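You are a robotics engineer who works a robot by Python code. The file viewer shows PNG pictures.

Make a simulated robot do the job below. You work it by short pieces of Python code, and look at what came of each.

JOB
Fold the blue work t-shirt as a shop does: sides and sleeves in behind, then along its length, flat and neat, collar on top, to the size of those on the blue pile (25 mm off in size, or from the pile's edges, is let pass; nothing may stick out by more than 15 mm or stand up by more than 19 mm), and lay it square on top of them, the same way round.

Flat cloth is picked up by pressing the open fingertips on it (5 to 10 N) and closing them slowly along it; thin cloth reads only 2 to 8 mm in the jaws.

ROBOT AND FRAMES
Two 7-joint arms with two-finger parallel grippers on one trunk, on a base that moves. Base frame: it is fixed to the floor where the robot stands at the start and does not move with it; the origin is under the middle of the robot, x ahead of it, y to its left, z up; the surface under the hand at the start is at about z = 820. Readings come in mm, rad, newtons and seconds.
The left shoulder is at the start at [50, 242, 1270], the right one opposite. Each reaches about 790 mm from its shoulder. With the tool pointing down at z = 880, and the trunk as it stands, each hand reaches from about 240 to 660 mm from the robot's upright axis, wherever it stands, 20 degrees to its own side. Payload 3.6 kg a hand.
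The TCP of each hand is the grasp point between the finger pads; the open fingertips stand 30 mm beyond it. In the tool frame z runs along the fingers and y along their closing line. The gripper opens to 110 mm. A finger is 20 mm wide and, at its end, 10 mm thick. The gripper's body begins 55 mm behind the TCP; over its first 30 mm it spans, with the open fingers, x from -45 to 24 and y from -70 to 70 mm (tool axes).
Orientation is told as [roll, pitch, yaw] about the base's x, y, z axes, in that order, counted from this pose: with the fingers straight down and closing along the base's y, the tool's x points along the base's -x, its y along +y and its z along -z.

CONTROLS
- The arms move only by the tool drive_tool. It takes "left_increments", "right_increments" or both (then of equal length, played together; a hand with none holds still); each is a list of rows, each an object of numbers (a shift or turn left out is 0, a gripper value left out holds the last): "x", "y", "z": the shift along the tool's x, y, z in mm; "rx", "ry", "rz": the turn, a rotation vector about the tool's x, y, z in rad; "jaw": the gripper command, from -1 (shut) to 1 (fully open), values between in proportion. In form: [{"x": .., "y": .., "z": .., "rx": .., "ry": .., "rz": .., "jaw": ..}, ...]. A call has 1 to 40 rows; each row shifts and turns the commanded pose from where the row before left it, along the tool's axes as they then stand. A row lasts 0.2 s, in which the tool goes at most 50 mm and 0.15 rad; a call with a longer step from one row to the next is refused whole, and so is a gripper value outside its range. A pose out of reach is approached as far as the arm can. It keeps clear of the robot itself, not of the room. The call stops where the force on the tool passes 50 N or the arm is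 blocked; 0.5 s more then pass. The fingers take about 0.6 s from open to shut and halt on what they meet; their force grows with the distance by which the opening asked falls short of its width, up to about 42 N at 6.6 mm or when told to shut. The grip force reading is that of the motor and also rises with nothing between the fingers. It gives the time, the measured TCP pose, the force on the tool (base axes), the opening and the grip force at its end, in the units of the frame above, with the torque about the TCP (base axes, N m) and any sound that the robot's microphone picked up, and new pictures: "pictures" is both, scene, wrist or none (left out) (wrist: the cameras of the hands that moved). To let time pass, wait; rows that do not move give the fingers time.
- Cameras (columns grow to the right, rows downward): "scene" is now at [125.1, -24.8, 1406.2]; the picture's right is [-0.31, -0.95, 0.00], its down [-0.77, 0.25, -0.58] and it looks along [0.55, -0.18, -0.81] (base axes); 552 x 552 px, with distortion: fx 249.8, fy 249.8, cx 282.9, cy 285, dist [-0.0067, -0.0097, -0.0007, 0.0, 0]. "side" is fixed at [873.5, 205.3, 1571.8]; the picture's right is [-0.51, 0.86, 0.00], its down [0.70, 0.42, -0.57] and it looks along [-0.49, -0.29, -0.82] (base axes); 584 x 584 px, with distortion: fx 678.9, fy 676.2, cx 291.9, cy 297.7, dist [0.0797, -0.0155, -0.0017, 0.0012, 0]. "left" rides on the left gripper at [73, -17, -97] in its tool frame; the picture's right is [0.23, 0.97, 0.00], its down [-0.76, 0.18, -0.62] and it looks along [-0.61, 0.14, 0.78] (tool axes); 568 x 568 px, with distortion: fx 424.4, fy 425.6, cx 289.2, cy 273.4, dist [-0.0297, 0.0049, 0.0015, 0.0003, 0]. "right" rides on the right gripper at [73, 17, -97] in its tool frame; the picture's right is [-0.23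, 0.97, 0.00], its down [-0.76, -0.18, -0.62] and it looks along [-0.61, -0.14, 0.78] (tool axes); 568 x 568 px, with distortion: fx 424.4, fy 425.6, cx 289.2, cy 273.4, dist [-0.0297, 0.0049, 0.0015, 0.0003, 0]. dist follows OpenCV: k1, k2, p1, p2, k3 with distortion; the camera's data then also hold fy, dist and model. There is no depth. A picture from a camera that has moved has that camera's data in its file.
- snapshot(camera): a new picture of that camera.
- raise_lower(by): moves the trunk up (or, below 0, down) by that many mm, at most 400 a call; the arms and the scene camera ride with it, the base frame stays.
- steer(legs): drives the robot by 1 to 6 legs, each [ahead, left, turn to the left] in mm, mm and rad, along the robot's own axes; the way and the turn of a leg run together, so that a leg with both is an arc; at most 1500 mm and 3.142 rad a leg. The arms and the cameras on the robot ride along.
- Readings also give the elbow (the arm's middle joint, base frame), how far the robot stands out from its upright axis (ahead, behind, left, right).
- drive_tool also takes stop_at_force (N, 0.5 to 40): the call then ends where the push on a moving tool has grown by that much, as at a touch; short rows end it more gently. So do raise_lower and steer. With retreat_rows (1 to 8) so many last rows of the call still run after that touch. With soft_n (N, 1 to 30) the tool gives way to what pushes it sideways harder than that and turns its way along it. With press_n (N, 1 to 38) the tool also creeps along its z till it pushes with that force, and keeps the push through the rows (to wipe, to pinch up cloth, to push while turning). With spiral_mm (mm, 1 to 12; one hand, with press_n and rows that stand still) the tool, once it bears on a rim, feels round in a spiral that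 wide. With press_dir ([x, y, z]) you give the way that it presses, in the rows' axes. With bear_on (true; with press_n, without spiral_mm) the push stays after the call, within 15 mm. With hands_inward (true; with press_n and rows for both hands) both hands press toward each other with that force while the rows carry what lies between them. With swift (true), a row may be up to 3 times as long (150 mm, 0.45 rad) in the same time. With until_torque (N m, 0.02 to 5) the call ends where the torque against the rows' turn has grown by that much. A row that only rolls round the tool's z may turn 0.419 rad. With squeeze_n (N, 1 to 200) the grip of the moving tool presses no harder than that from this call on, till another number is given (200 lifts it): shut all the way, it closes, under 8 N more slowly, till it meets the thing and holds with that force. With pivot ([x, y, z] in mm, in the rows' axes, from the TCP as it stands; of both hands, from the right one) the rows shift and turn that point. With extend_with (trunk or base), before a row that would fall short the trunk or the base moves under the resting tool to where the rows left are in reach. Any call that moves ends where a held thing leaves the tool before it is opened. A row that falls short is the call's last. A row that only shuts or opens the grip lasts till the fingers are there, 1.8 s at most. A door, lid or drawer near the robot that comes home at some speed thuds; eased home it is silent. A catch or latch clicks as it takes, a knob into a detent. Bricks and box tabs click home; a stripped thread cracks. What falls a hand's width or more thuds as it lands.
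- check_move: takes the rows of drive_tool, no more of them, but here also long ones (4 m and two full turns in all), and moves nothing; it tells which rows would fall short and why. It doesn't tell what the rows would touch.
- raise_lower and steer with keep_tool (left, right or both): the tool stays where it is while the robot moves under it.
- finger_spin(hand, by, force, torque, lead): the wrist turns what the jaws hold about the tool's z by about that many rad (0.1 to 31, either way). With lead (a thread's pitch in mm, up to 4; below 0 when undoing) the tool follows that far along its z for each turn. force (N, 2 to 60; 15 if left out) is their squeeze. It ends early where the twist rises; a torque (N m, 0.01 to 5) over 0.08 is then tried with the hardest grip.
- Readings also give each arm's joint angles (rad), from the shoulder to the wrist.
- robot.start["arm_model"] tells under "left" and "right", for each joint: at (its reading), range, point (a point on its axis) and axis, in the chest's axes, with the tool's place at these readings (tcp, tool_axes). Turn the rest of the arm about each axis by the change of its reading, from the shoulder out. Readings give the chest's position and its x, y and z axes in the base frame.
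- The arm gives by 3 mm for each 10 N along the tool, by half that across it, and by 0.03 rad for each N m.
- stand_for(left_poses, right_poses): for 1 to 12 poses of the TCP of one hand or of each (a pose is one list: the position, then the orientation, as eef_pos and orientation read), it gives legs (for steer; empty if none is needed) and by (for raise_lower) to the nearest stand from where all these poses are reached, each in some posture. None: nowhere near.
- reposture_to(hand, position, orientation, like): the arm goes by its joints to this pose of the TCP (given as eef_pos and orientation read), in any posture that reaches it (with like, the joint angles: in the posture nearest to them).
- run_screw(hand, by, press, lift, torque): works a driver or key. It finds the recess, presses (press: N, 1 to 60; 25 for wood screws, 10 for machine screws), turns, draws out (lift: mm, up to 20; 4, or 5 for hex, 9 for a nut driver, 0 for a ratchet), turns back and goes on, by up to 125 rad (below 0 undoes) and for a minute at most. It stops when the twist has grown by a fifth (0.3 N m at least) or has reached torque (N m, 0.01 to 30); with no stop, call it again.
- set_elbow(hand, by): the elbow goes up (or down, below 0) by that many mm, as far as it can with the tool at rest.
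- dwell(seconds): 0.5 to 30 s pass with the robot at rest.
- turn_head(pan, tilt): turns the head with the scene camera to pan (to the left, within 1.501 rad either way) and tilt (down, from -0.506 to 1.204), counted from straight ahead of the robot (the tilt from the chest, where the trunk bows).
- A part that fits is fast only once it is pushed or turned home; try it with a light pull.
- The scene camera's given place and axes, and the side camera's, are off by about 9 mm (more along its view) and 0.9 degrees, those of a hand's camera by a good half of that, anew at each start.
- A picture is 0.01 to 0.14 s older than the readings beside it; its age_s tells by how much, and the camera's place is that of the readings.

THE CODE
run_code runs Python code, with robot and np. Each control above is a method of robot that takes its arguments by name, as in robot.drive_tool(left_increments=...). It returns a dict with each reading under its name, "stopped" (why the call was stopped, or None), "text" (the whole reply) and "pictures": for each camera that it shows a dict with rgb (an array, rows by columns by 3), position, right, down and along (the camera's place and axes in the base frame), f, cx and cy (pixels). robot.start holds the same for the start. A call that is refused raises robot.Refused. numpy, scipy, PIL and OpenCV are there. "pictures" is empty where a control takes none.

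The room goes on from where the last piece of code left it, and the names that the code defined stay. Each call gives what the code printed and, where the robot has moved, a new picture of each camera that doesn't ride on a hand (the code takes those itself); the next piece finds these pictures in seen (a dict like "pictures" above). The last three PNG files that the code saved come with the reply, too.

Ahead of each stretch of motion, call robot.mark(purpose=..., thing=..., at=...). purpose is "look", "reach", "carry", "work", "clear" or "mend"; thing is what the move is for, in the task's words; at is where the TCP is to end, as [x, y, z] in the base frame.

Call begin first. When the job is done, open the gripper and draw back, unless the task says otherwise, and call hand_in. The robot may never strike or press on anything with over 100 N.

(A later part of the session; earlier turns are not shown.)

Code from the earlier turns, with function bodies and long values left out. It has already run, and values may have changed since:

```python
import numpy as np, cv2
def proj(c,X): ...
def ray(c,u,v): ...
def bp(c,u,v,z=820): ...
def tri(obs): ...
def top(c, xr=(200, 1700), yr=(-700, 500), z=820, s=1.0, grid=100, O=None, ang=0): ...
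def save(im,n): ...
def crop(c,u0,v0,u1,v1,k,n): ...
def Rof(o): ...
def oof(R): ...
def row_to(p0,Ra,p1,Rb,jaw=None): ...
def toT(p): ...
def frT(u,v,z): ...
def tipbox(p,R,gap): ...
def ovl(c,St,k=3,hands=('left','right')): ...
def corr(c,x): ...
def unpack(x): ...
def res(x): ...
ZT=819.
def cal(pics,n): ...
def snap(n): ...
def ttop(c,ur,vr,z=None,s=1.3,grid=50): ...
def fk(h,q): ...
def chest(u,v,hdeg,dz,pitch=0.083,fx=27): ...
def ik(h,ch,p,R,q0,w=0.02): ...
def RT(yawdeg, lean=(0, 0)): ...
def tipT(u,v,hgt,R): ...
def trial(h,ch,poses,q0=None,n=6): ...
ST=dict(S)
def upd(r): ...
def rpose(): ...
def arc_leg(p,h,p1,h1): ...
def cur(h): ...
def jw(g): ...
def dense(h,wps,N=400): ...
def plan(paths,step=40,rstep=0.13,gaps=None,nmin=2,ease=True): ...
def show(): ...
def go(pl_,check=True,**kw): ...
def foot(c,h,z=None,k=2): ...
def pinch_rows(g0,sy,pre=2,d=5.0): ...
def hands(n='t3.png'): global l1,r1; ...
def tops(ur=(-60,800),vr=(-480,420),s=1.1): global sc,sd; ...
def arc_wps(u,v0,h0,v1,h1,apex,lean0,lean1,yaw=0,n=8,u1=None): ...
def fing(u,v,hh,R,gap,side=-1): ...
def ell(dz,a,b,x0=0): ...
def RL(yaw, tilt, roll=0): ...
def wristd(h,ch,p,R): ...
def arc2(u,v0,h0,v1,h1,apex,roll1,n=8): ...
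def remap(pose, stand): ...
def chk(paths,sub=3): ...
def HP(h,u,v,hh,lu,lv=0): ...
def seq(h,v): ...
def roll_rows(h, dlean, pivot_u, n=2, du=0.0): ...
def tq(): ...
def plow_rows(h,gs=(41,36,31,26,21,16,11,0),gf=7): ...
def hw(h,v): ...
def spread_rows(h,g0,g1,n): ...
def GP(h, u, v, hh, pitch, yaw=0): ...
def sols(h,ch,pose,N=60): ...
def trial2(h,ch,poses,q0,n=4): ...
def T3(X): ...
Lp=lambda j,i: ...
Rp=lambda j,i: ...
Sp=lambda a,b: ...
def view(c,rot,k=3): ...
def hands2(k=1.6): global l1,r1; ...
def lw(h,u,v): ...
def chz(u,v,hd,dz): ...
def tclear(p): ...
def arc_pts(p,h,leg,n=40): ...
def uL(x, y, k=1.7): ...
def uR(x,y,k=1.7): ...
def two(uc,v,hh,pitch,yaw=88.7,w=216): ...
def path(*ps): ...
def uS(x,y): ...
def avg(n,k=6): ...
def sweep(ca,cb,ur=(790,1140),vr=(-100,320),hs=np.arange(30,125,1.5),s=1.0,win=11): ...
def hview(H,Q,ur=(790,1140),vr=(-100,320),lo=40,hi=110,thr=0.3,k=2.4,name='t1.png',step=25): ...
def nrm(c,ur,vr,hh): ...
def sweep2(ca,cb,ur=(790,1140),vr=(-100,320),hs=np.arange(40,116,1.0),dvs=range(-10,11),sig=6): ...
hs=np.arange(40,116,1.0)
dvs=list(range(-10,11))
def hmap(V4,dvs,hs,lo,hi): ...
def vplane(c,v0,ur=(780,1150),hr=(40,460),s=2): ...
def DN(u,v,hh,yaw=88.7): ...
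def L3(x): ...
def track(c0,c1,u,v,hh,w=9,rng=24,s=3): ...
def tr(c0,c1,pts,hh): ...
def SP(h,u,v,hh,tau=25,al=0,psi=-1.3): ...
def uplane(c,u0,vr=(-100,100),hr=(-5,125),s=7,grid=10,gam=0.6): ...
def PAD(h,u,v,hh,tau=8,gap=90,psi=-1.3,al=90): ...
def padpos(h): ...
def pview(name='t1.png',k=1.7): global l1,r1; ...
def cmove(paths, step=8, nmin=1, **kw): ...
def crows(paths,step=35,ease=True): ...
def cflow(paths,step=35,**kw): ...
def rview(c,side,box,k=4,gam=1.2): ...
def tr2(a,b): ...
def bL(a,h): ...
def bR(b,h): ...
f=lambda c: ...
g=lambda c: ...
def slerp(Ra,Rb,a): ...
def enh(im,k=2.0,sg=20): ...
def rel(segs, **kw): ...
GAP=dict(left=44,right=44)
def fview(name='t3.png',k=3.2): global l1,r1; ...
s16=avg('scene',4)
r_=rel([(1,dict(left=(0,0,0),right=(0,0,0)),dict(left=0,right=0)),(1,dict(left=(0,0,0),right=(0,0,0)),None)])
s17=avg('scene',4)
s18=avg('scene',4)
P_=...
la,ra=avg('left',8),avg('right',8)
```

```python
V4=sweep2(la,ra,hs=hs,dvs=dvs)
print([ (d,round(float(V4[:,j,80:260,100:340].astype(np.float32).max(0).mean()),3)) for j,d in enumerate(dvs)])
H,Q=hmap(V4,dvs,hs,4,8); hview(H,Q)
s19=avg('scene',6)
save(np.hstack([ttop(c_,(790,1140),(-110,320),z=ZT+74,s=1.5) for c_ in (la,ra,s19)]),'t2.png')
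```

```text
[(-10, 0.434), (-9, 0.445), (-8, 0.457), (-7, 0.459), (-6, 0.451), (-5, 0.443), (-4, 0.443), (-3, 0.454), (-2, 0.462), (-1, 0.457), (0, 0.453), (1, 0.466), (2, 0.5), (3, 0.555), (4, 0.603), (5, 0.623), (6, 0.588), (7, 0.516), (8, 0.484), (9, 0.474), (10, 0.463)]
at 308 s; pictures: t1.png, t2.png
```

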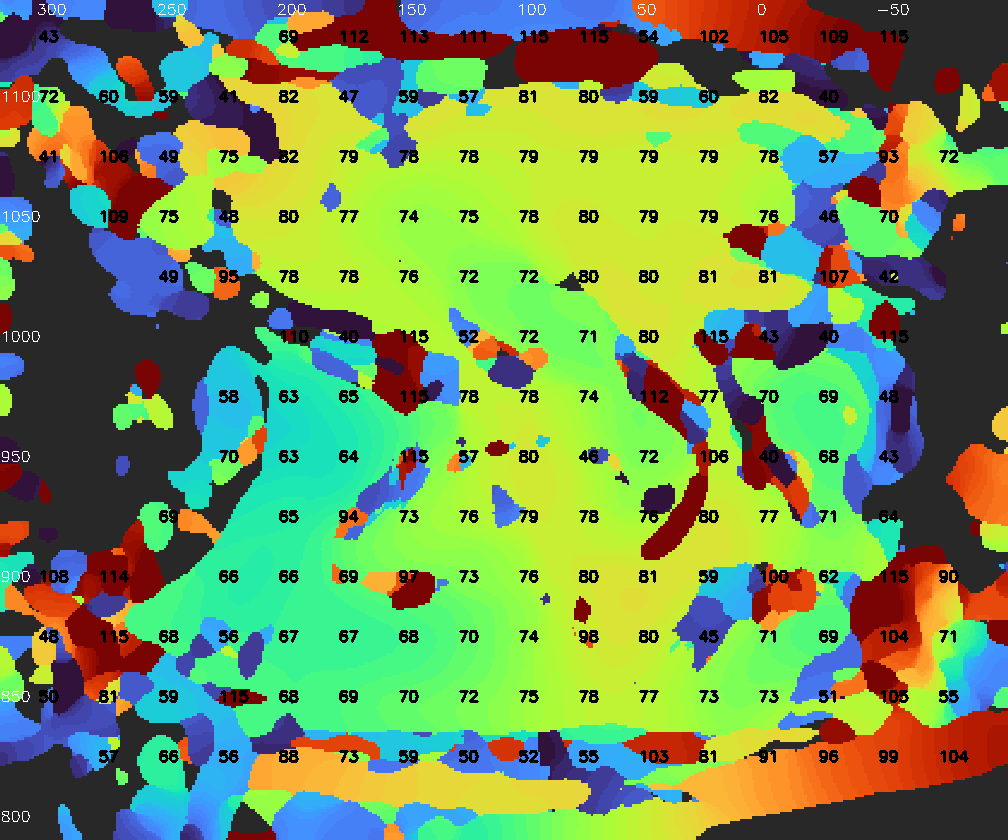

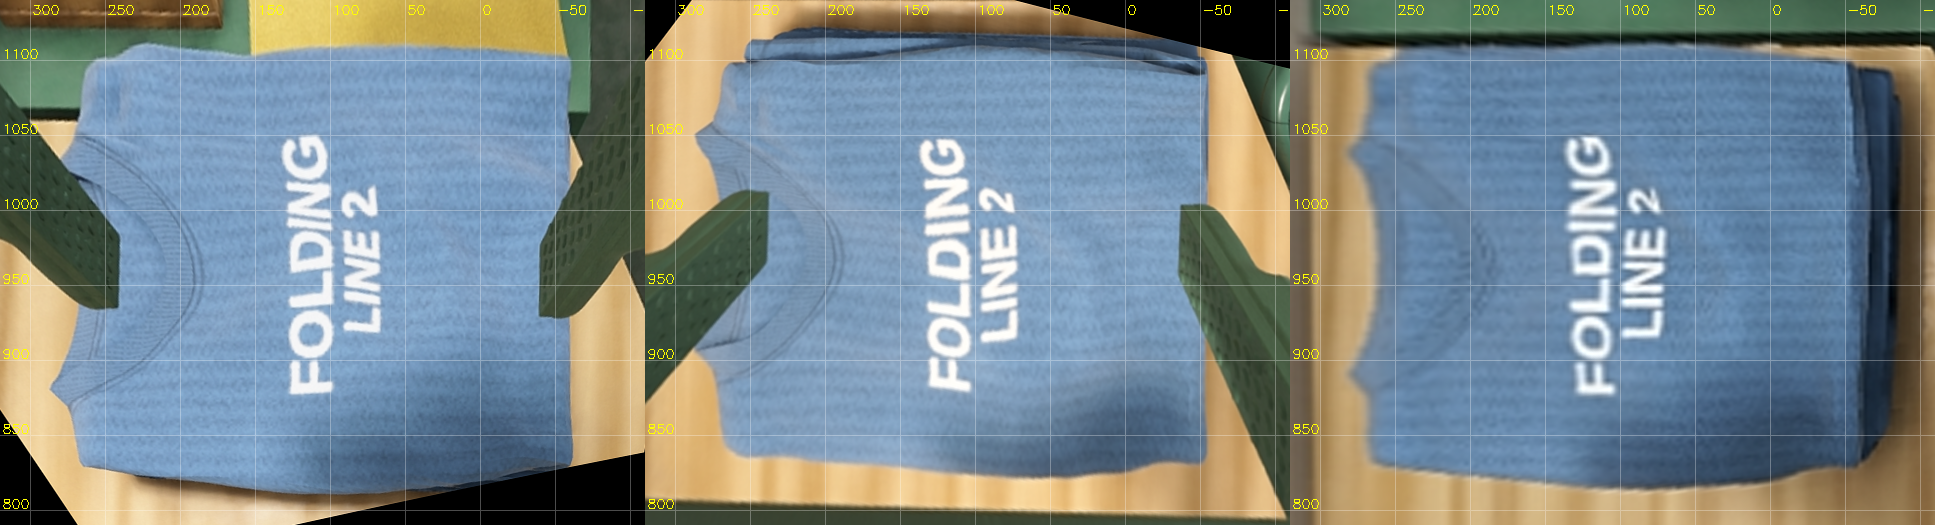

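```python
def tr3(a,b):
    X,e=tri([(la,)+uL(*a),(ra,)+uR(*b)]); return T3(X),[[float(y) for y in x] for x in e]
for n,a,b in [('L tip',(303,78),(1404,247)),('L corner',(188,61),(1340,320)),('R corner',(590,292),(1703,104)),('neck',(430,333),(1497,363)),('F top',(224,397),(1425,496)),('G',(500,510),(1672,462)),('fold L',(4,834),(1417,805)),('fold R',(521,790),(1878,818))]:
    print(n,tr3(a,b))
# table zero from the wood grain beyond the collar
hz=np.arange(-14,15,1.0); Vt=sweep2(la,ra,ur=(840,1090),vr=(300,385),hs=hz,dvs=range(0,11))
save(np.hstack([ttop(c_,(760,1170),(230,400),z=ZT,s=2.2) for c_ in (la,ra)]),'t1.png')
S_=Vt[:,5].astype(np.float32).mean((1,2)); print(np.c_[hz,S_.round(2)].T)
```

```text
L tip (array([889.4, 301.8,  51.1]), [[-0.5, -0.2], [-0.4, 0.2]])
L corner (array([832.2, 270.6,  64.7]), [[-0.1, -0.0], [-0.1, 0.0]])
R corner (array([1097.9,  262.1,   74.2]), [[1.4, 0.8], [2.2, -0.9]])
neck (array([968.1, 183.8,  91.9]), [[-0.9, -0.4], [-0.9, 0.4]])
F top (array([880.5, 130. ,  67.5]), [[3.1, 1.0], [2.3, -0.7]])
G (array([1044. ,  106.3,   82. ]), [[0.8, 0.2], [1.0, -0.3]])
fold L (array([830.3, -55.1,  74.3]), [[6.8, 1.4], [4.1, 0.4]])
fold R (array([1091.7,  -51.3,   86.1]), [[1.5, -0.1], [2.3, -0.3]])
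[[-14.   -13.   -12.   -11.   -10.    -9.    -8.    -7.    -6.    -5.    -4.    -3.    -2.    -1.     0.     1.     2.     3.     4.     5.     6.
    7.     8.     9.    10.    11.    12.    13.    14.  ]
 [ -0.01  -0.02  -0.02  -0.01  -0.     0.01   0.02   0.02   0.02   0.01   0.01   0.02   0.02   0.03   0.03   0.02   0.01   0.     0.     0.     0.01
    0.02   0.02   0.03   0.03   0.03   0.02   0.02   0.01]]
at 308 s; pictures: t1.png
```

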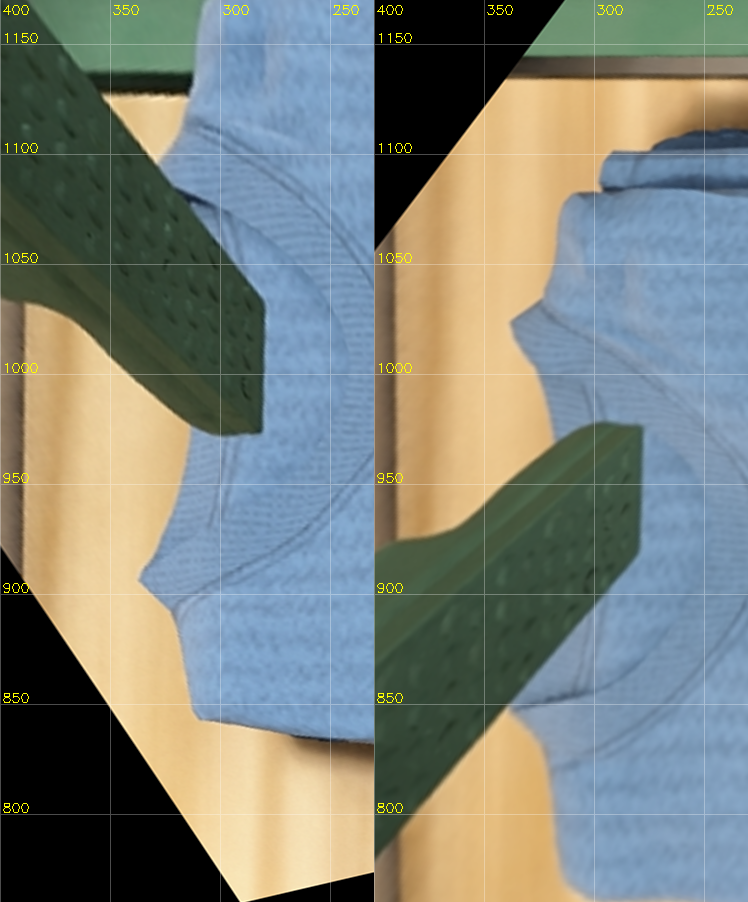

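```python
robot.mark(purpose='reach',thing='side edges of the blue work t-shirt',at=[float(x) for x in frT(796,79,ZT+94)])
P_=dict(left=[GP('left',800,80,150,0,88.7),GP('left',795,79,65,0,88.7)],right=[GP('right',1124,83,150,0,88.7),GP('right',1128,85,61,0,88.7)])
go(plan(P_,step=35,gaps=dict(left=68,right=68))); GAP.update(left=68,right=68)
hands2(1.7); s20=avg('scene',6); lb,rb=avg('left',4),avg('right',4)
```

```text
left tip [794.4  79.1] h 64.9 F [-0.4, -0.4, -0.1] gap 67.7 grip 0.1 q [ 0.94  0.63 -1.05  1.9   1.81 -2.21  0.25] elb [559. -84.] 1062.0
right tip [1128.2   86.3] h 59.8 F [0.1, 0.0, -0.2] gap 67.7 grip 0.0 q [ 0.96  0.63 -1.08  1.88  1.79 -2.18  0.28] elb [1366.  -73.] 1064.1
stopped None t 310.6
["left joints allow a turn about the tool's z of: [3.491, -2.793]", "right joints allow a turn about the tool's z of: [2.793, -3.491]"]
at 311 s; pictures: scene, side, t3.png
```

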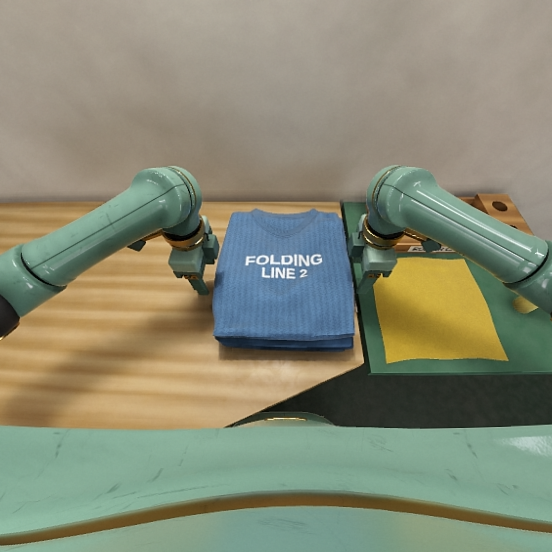

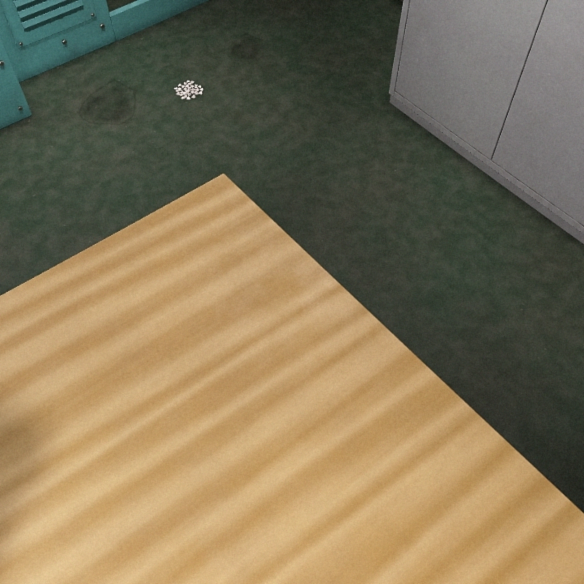

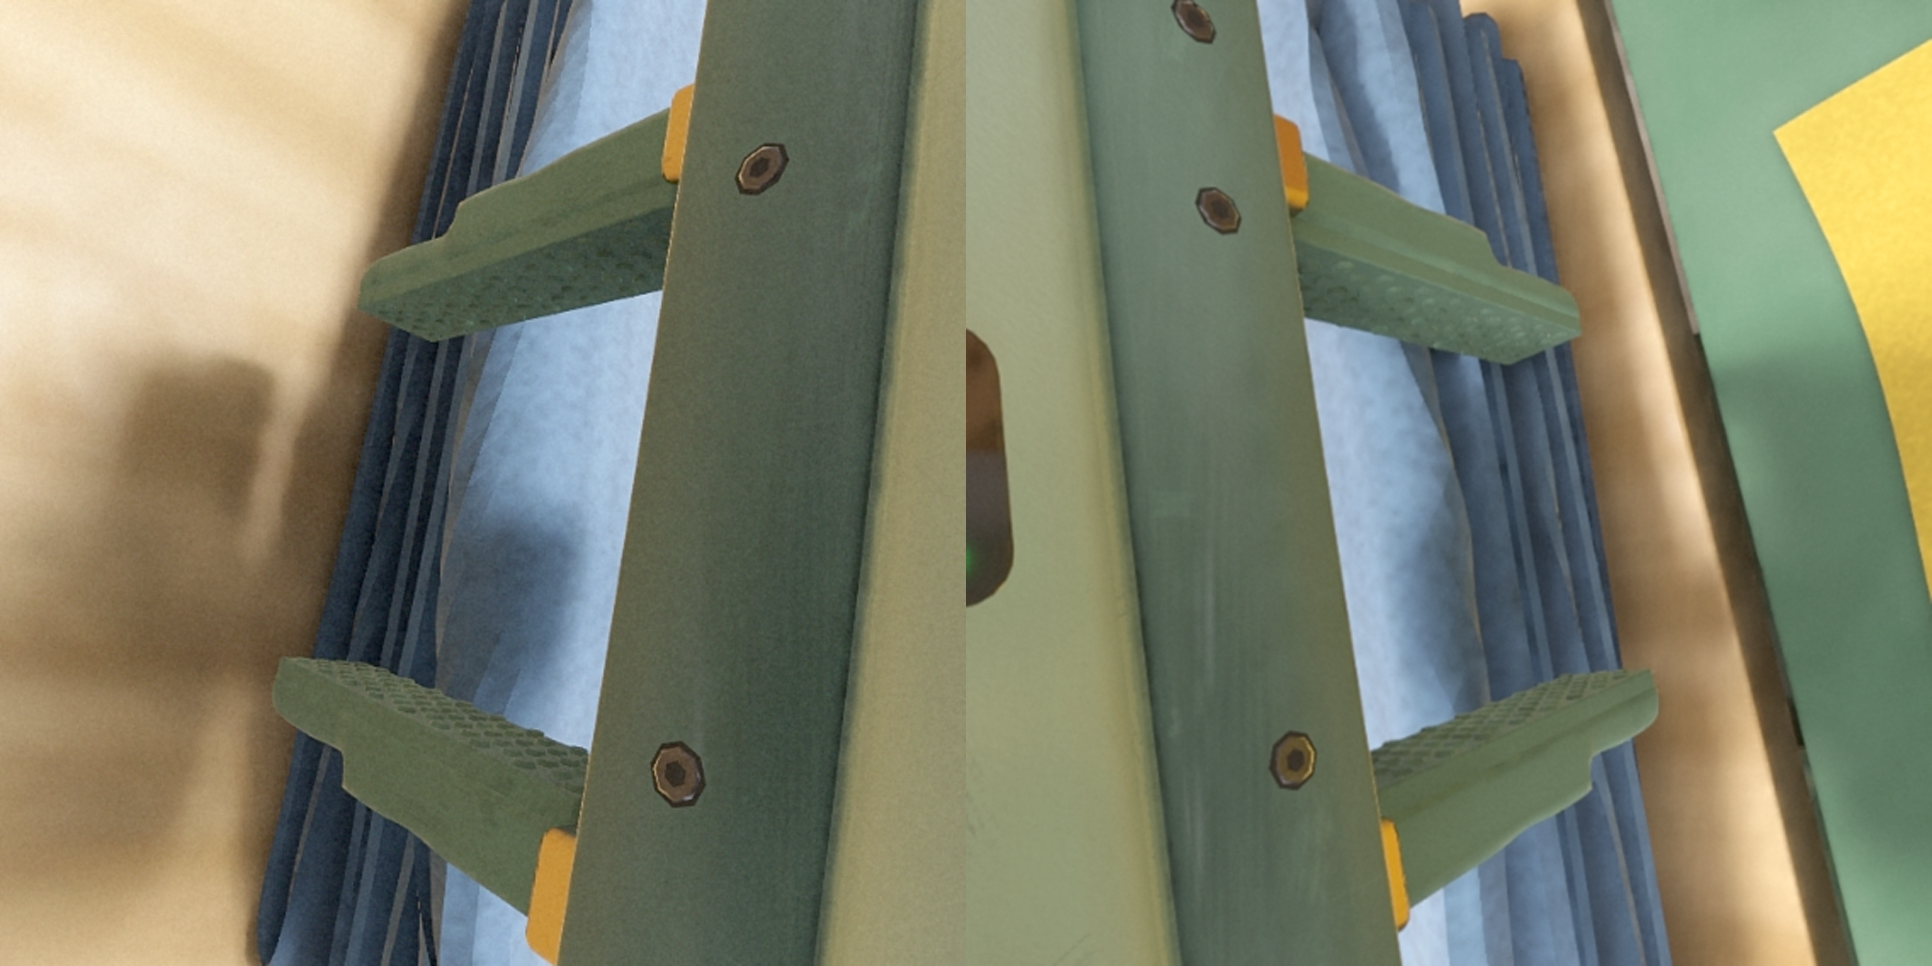

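```python
def uh(c,px,hh): return T3(bp(c,*px,ZT+hh))
print('left cam',T3(lb['position']),'right cam',T3(rb['position']))
for n,p in [('tube low',(446,490)),('tube nose',(462,490)),('pile top?',(428,490))]:
    print(n,[uh(lb,uL(*p),hh)[:2].tolist() for hh in (55,60,65,70,75)])
for n,p in [('top low',(1466,520)),('lower half low',(1503,520)),('pile top',(1515,520))]:
    print(n,[uh(rb,uR(*p),hh)[:2].tolist() for hh in (55,60,65,70,75)])
save(enh(np.hstack([ttop(lb,(795,875),(0,170),z=ZT+66,s=5.5,grid=10),ttop(rb,(1050,1130),(0,170),z=ZT+62,s=5.5,grid=10)]),1.5),'t1.png')
save(enh(np.hstack([ttop(la,(795,875),(0,170),z=ZT+66,s=5.5,grid=10),ttop(ra,(1050,1130),(0,170),z=ZT+62,s=5.5,grid=10)]),1.5),'t2.png')
```

```text
left cam [720.8  66.3 189.5] right cam [1202.2   69.9  190.3]
tube low [[821.5, 83.7], [817.8, 83.0], [814.1, 82.4], [810.3, 81.8], [806.6, 81.1]]
tube nose [[826.2, 84.6], [822.3, 84.0], [818.4, 83.3], [814.5, 82.6], [810.5, 81.9]]
pile top? [[816.5, 82.7], [812.9, 82.1], [809.4, 81.4], [805.8, 80.8], [802.2, 80.2]]
top low [[1097.0, 90.4], [1100.9, 89.6], [1104.8, 88.9], [1108.7, 88.1], [1112.6, 87.4]]
lower half low [[1107.6, 88.0], [1111.1, 87.3], [1114.6, 86.6], [1118.1, 86.0], [1121.6, 85.3]]
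pile top [[1110.8, 87.2], [1114.2, 86.6], [1117.6, 86.0], [1121.0, 85.3], [1124.3, 84.7]]
at 311 s; pictures: t1.png, t2.png
```

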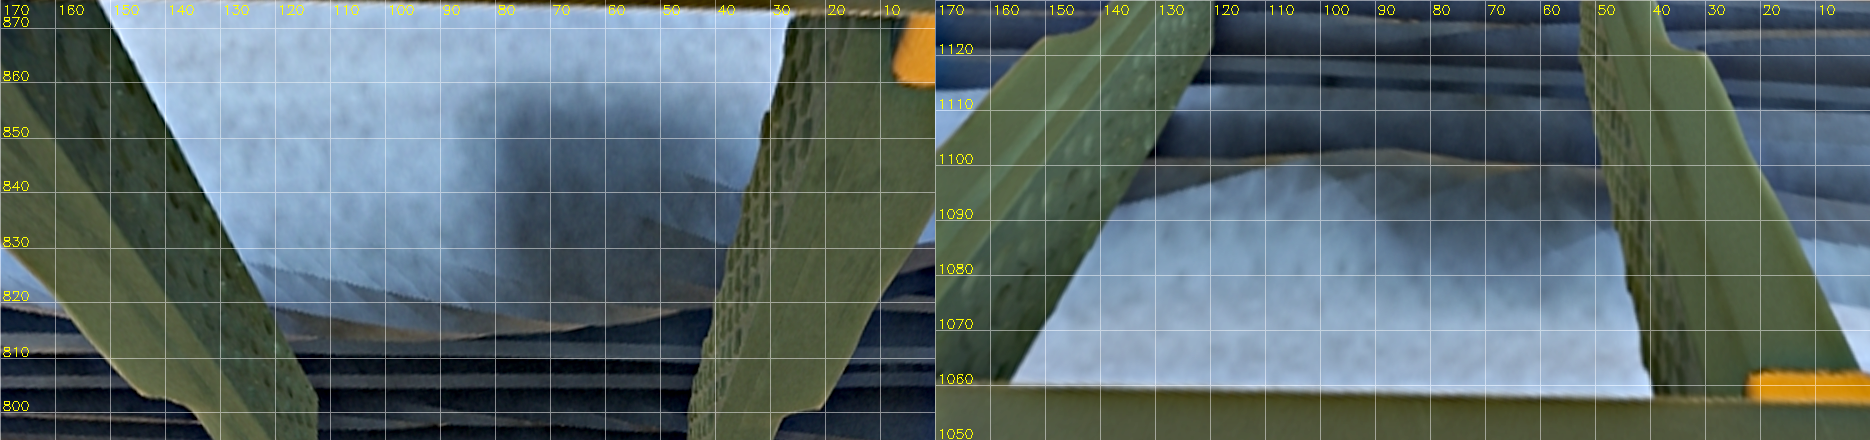

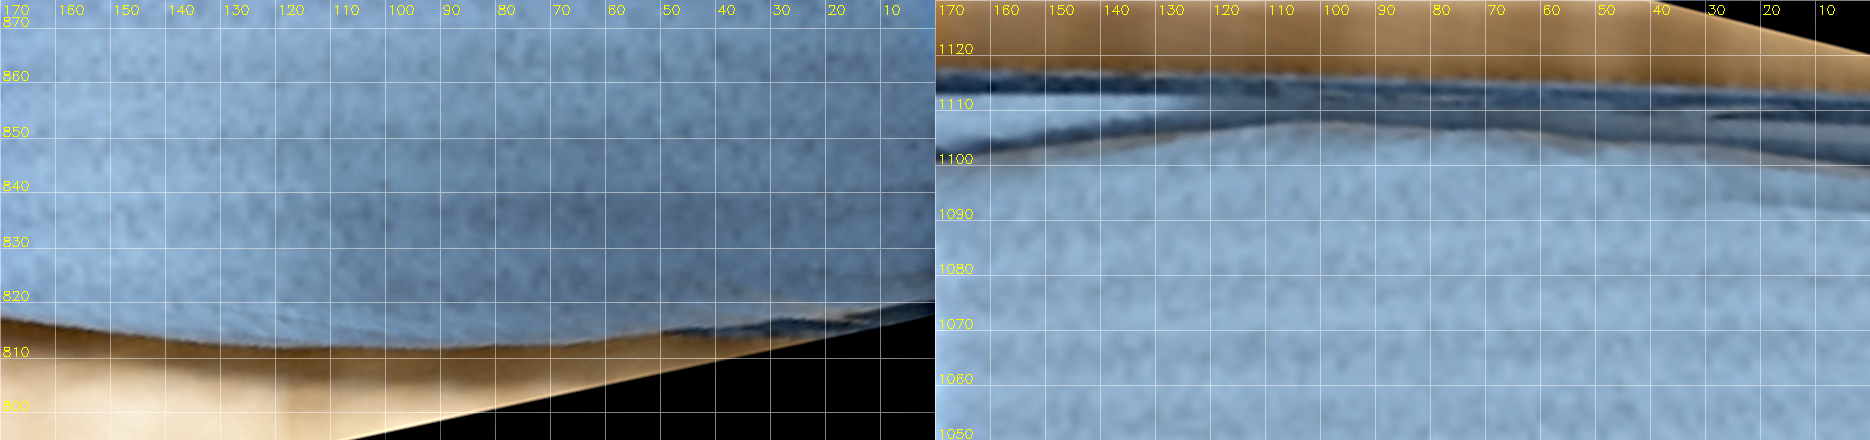

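```python
robot.mark(purpose='work',thing='side edges of the blue work t-shirt: square them with the pile',at=[float(x) for x in frT(817,95,ZT+93)])
rel([(2,dict(left=(4,16,-1.6),right=(-3,8,-1.3)),None),(5,dict(left=(18,-0.4,0),right=(-14,0.3,0)),None)],stop_at_force=6)
s21=avg('scene',6); hands2(1.7)
save(np.hstack([ttop(c_,(760,1170),(-130,350),z=ZT+72,s=1.9) for c_ in (s20,s21)]),'t1.png')
```

```text
left tip [816.3  94.8] h 63.5 F [-0.9, 0.1, 0.2] gap 67.7 grip 0.1 q [ 0.98  0.55 -1.08  1.82  1.8  -2.21  0.24] elb [581. -69.] 1060.0
right tip [1111.9   94.4] h 59.0 F [0.4, 0.1, -0.2] gap 67.7 grip 0.2 q [ 0.98  0.57 -1.1   1.83  1.78 -2.18  0.29] elb [1351.  -64.] 1062.9
stopped None t 312.6
["left joints allow a turn about the tool's z of: [3.491, -2.793]", "right joints allow a turn about the tool's z of: [2.793, -3.491]"]
at 313 s; pictures: scene, side, t3.png, t1.png
```

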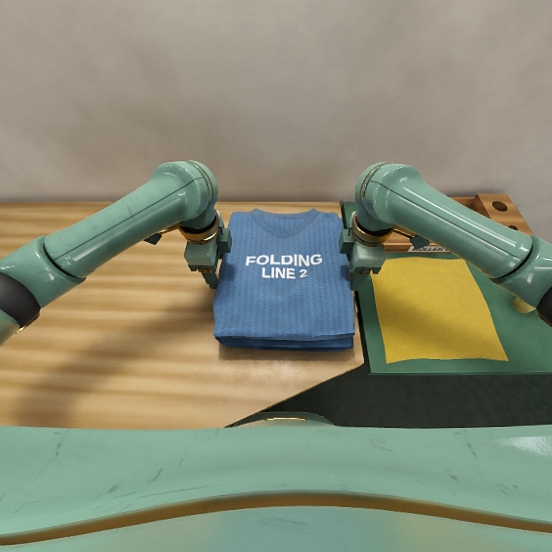

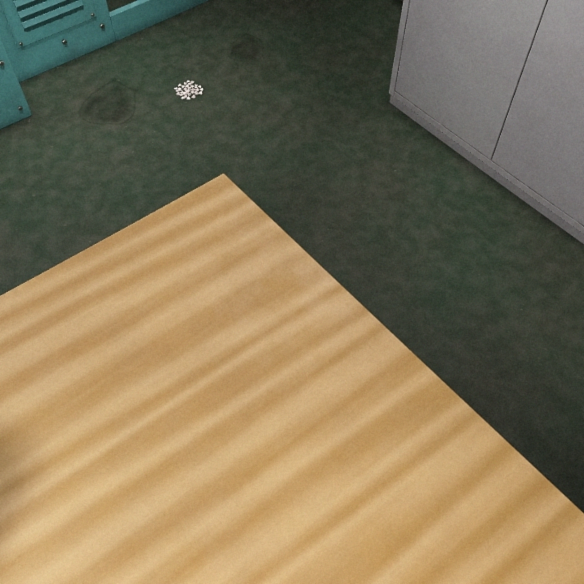

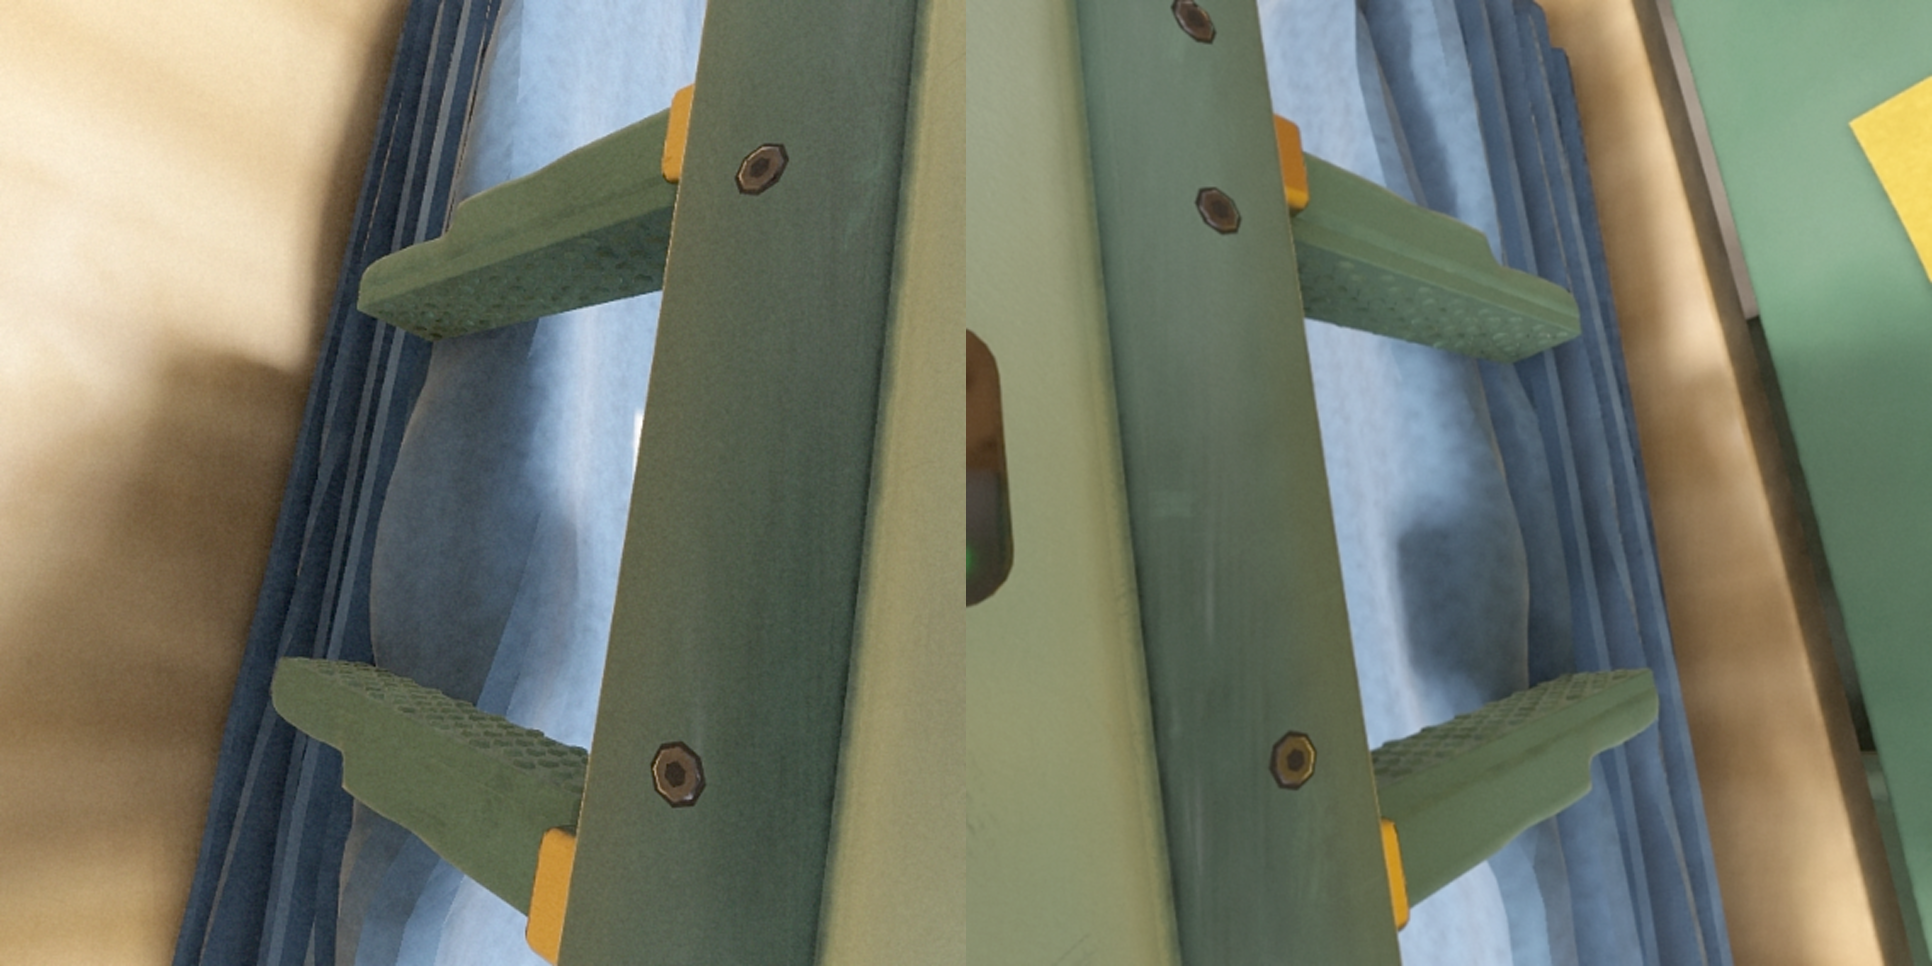

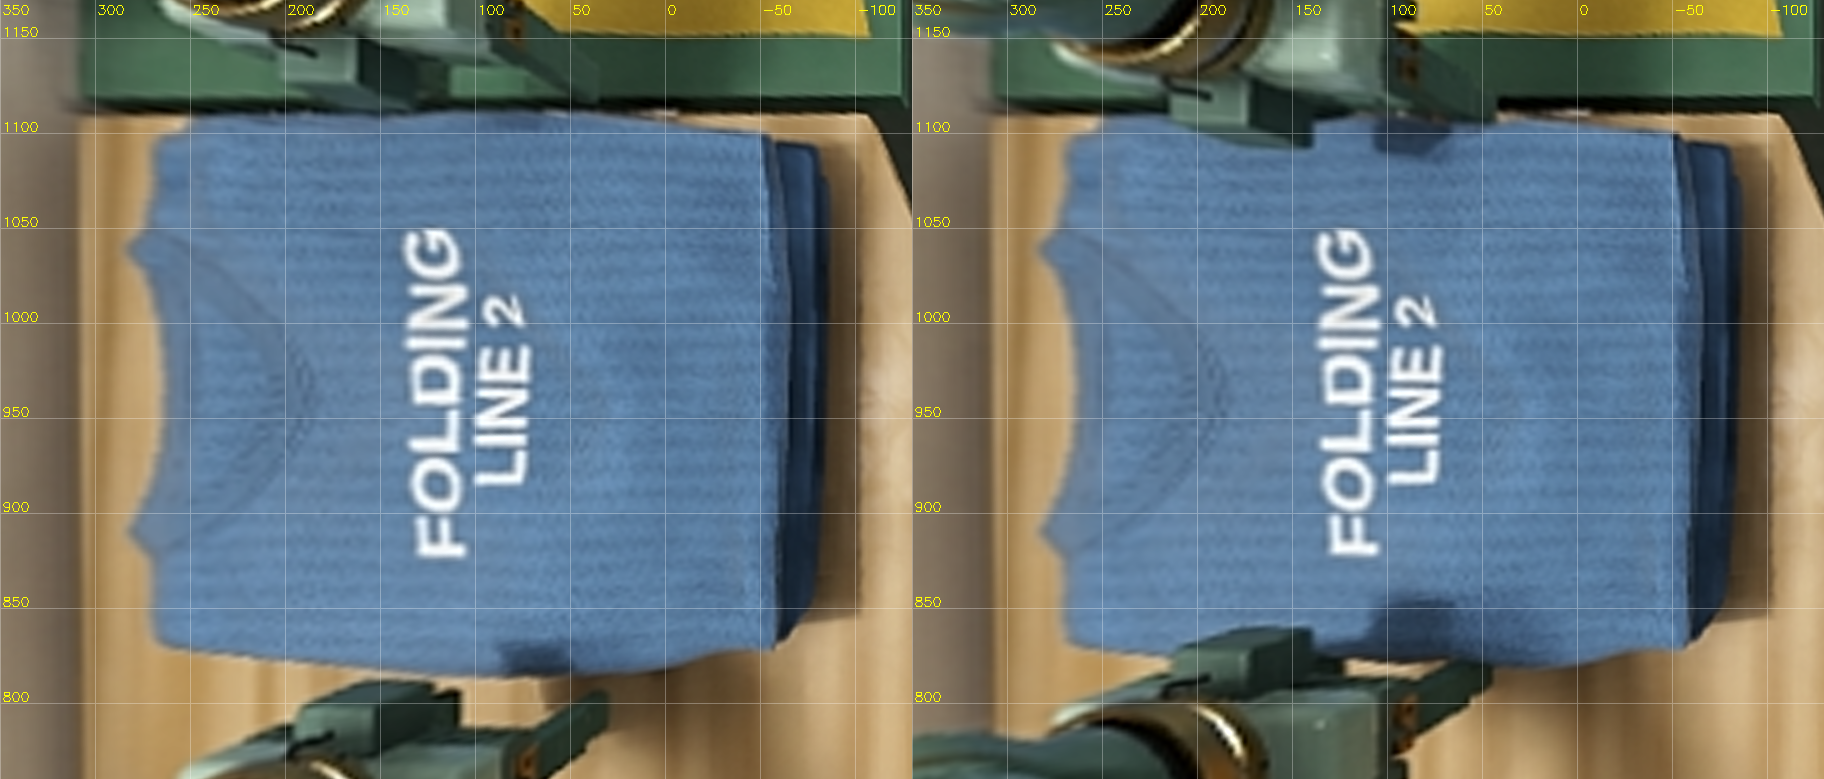

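```python
robot.mark(purpose='clear',thing='side edges of the blue work t-shirt',at=[float(x) for x in frT(794,95,ZT+95)])
rel([(5,dict(left=(-22,0.5,1.4),right=(16,-0.4,1)),None)])
s22=avg('scene',6); hands2(1.7); lc,rc=avg('left',4),avg('right',4)
save(np.hstack([ttop(c_,(760,1170),(-130,350),z=ZT+72,s=1.9) for c_ in (s20,s22)]),'t1.png')
save(enh(np.vstack([np.hstack([ttop(a_,(795,875),(0,170),z=ZT+66,s=5.5,grid=10),ttop(b_,(1050,1130),(0,170),z=ZT+62,s=5.5,grid=10)]) for a_,b_ in ((lb,rb),(lc,rc))]),1.5),'t2.png')
```

```text
left tip [794.6  95.3] h 64.7 F [-0.5, -0.1, -0.4] gap 67.7 grip 0.1 q [ 0.96  0.6  -1.05  1.84  1.8  -2.2   0.2 ] elb [565. -77.] 1064.0
right tip [1127.    94.5] h 60.7 F [0.0, 0.1, -0.4] gap 67.7 grip 0.0 q [ 0.97  0.61 -1.08  1.85  1.79 -2.17  0.26] elb [1363.  -69.] 1066.1
stopped None t 314.2
["left joints allow a turn about the tool's z of: [3.316, -2.793]", "right joints allow a turn about the tool's z of: [2.793, -3.491]"]
at 314 s; pictures: scene, side, t3.png, t1.png, t2.png
```

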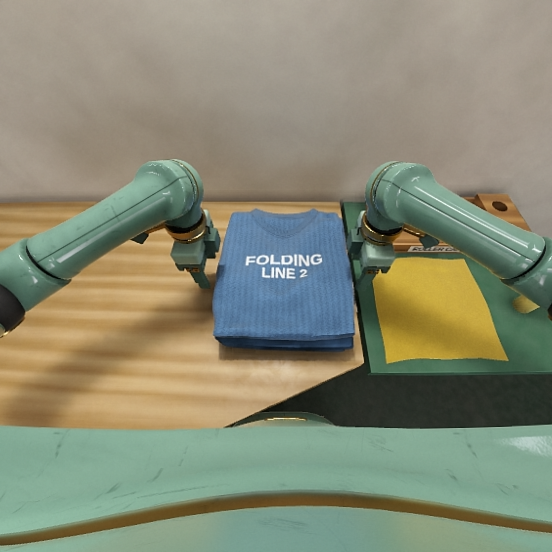

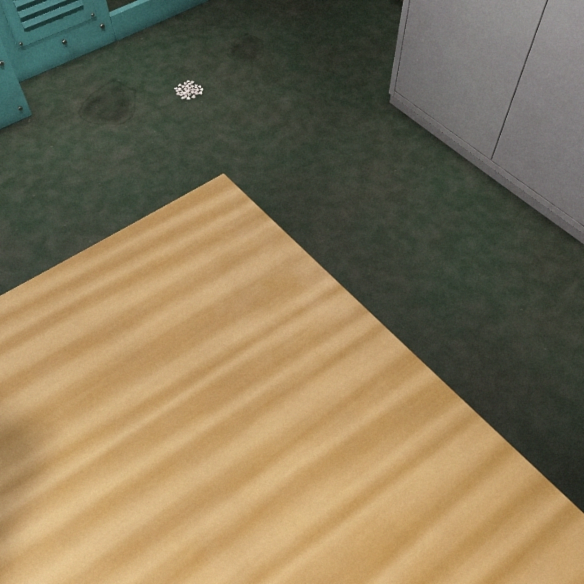

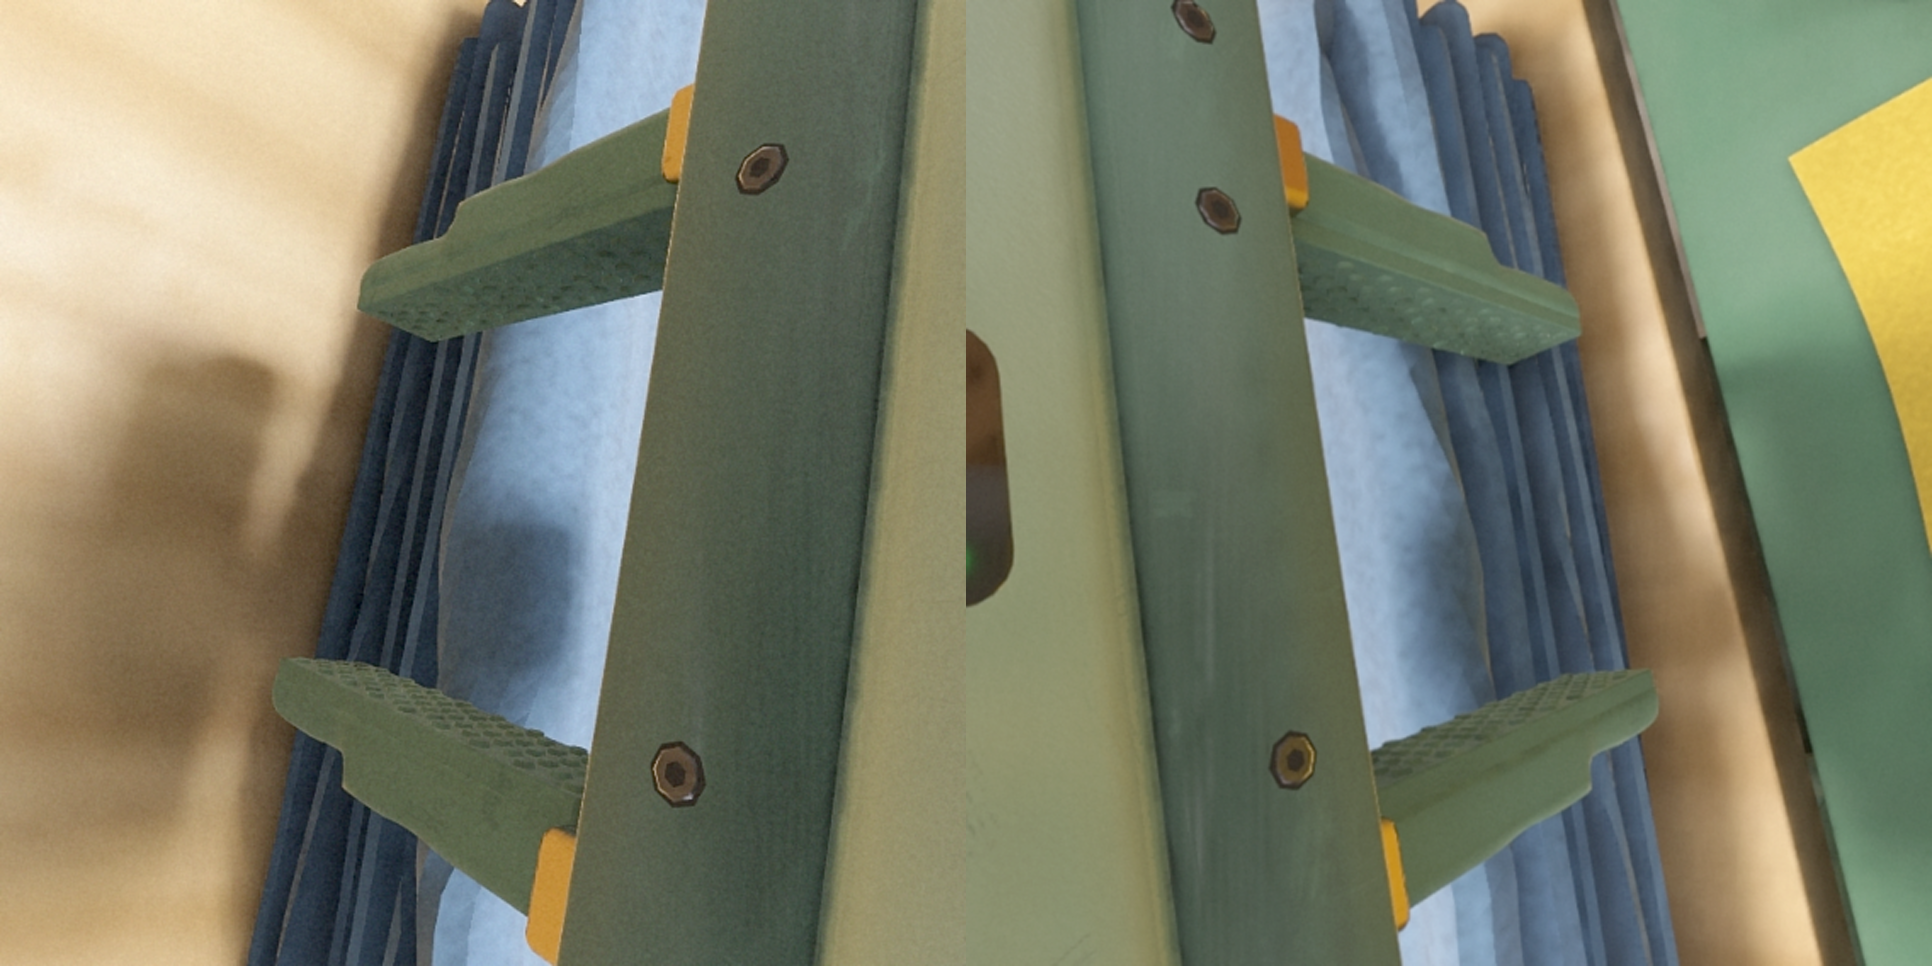

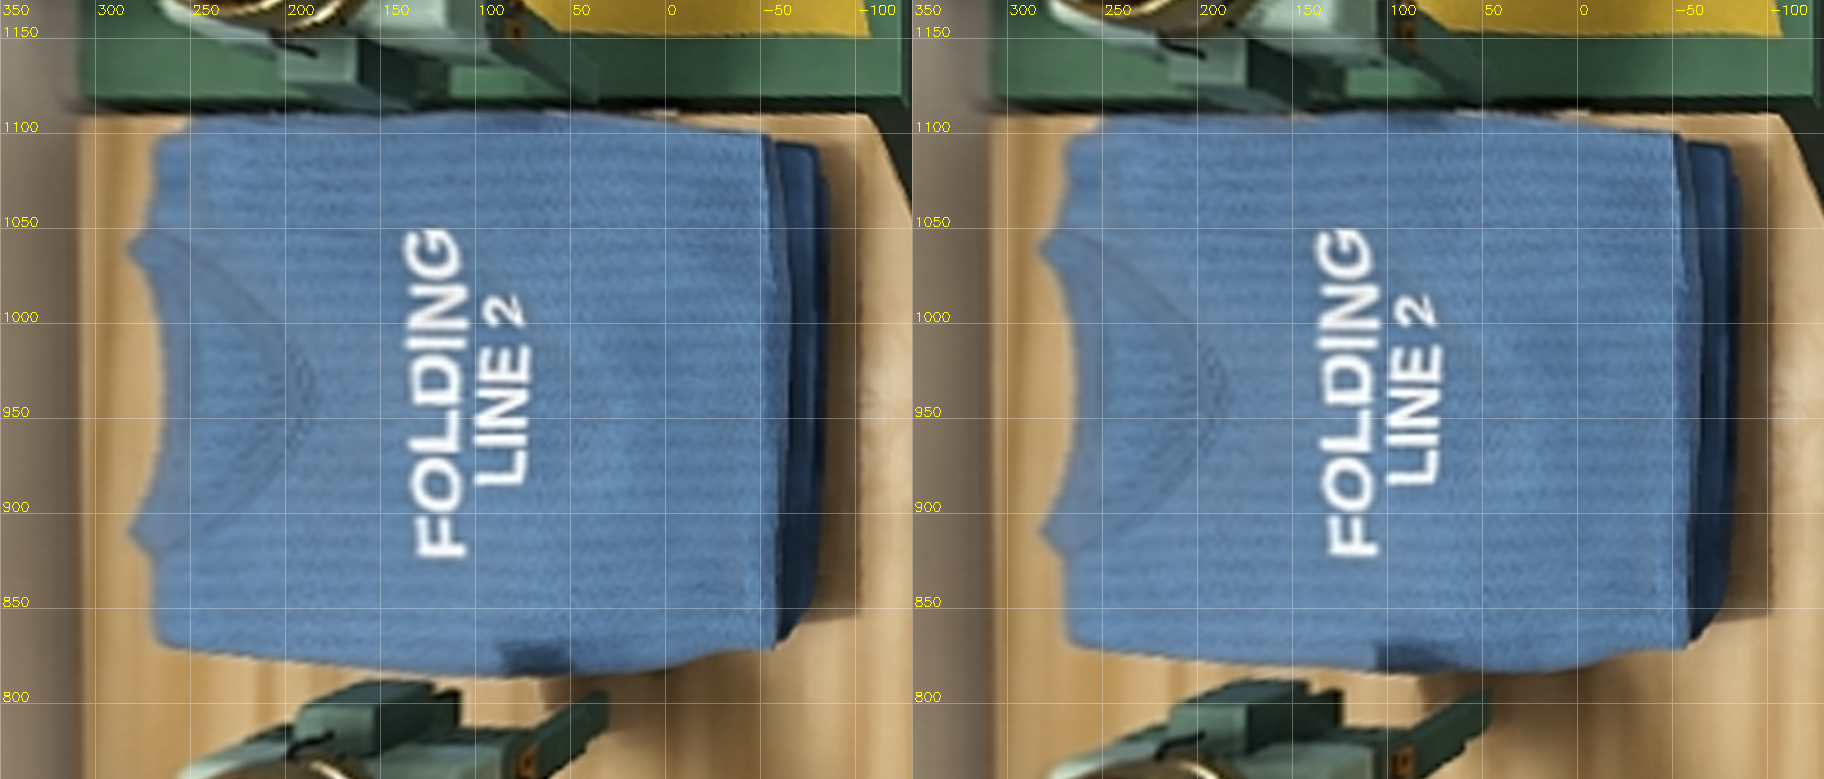

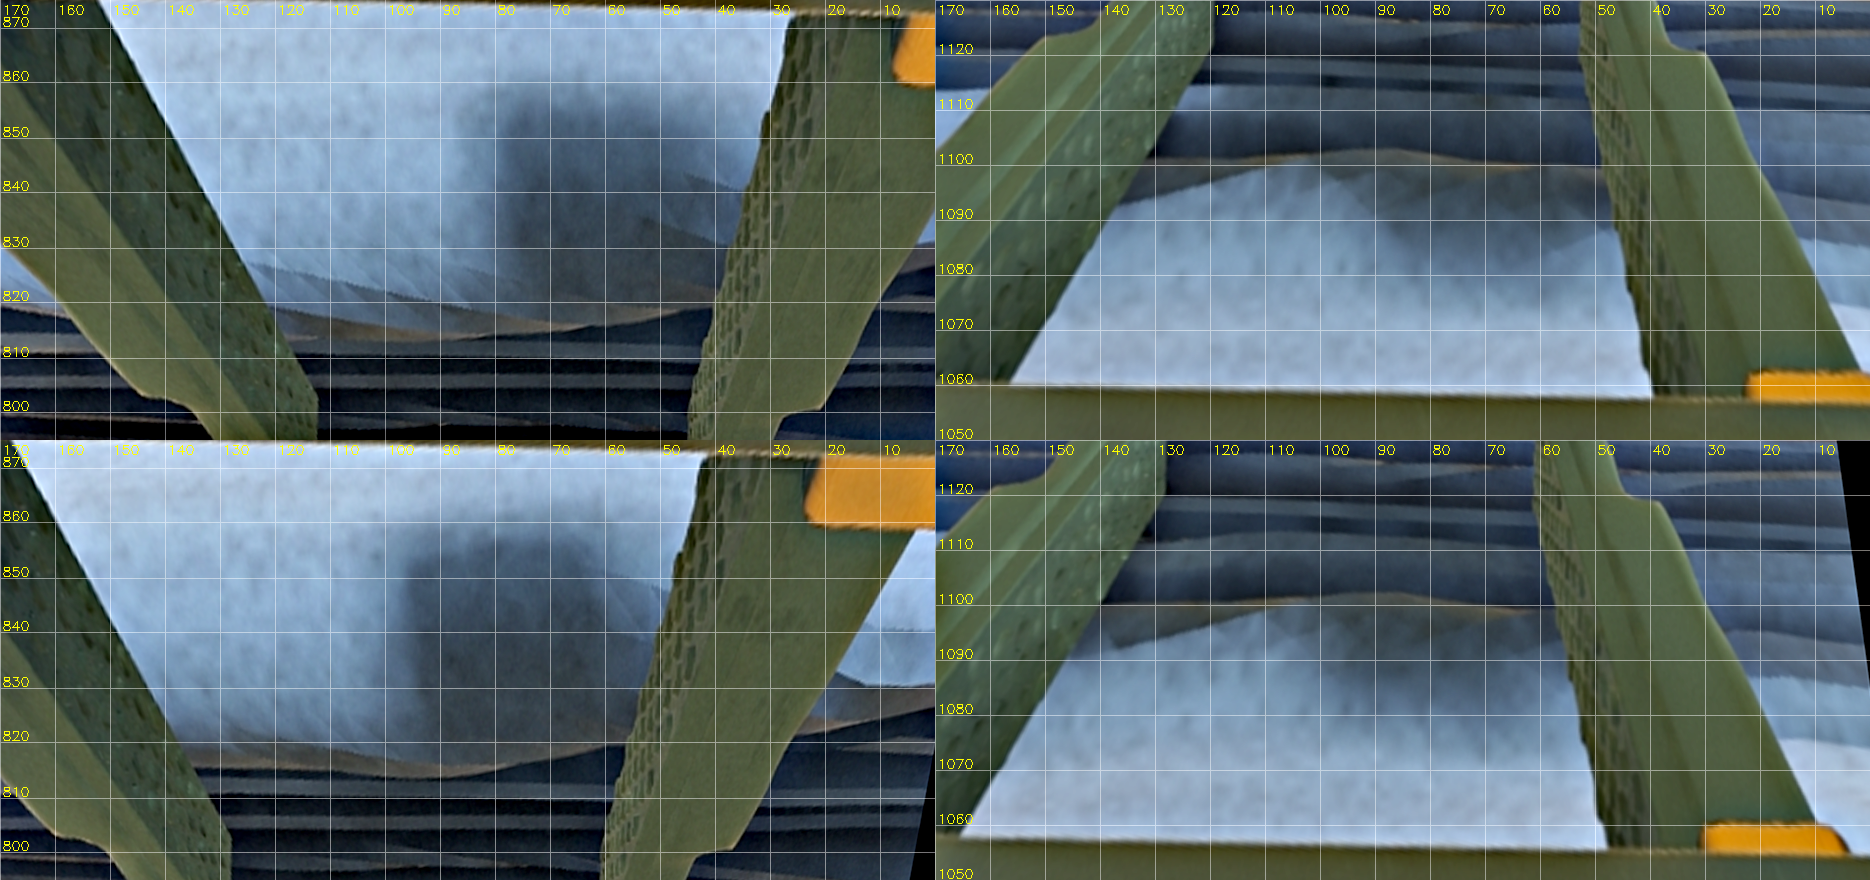

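```python
save(enh(np.vstack([ttop(c_,(1040,1135),(-80,300),z=ZT+hh,s=4.6,grid=10) for c_,hh in ((ra,62),(rc,62),(s22,62))]),1.6),'t1.png')
im=np.rot90(ra['rgb'],-1)[40:260,330:520]; im2=np.rot90(rc['rgb'],-1)[0:220,160:350]
save(enh(cv2.resize(np.hstack([im,im2]),None,fx=5,fy=5,interpolation=cv2.INTER_CUBIC),1.6,30),'t2.png')
```

```text
at 314 s; pictures: t1.png, t2.png
```

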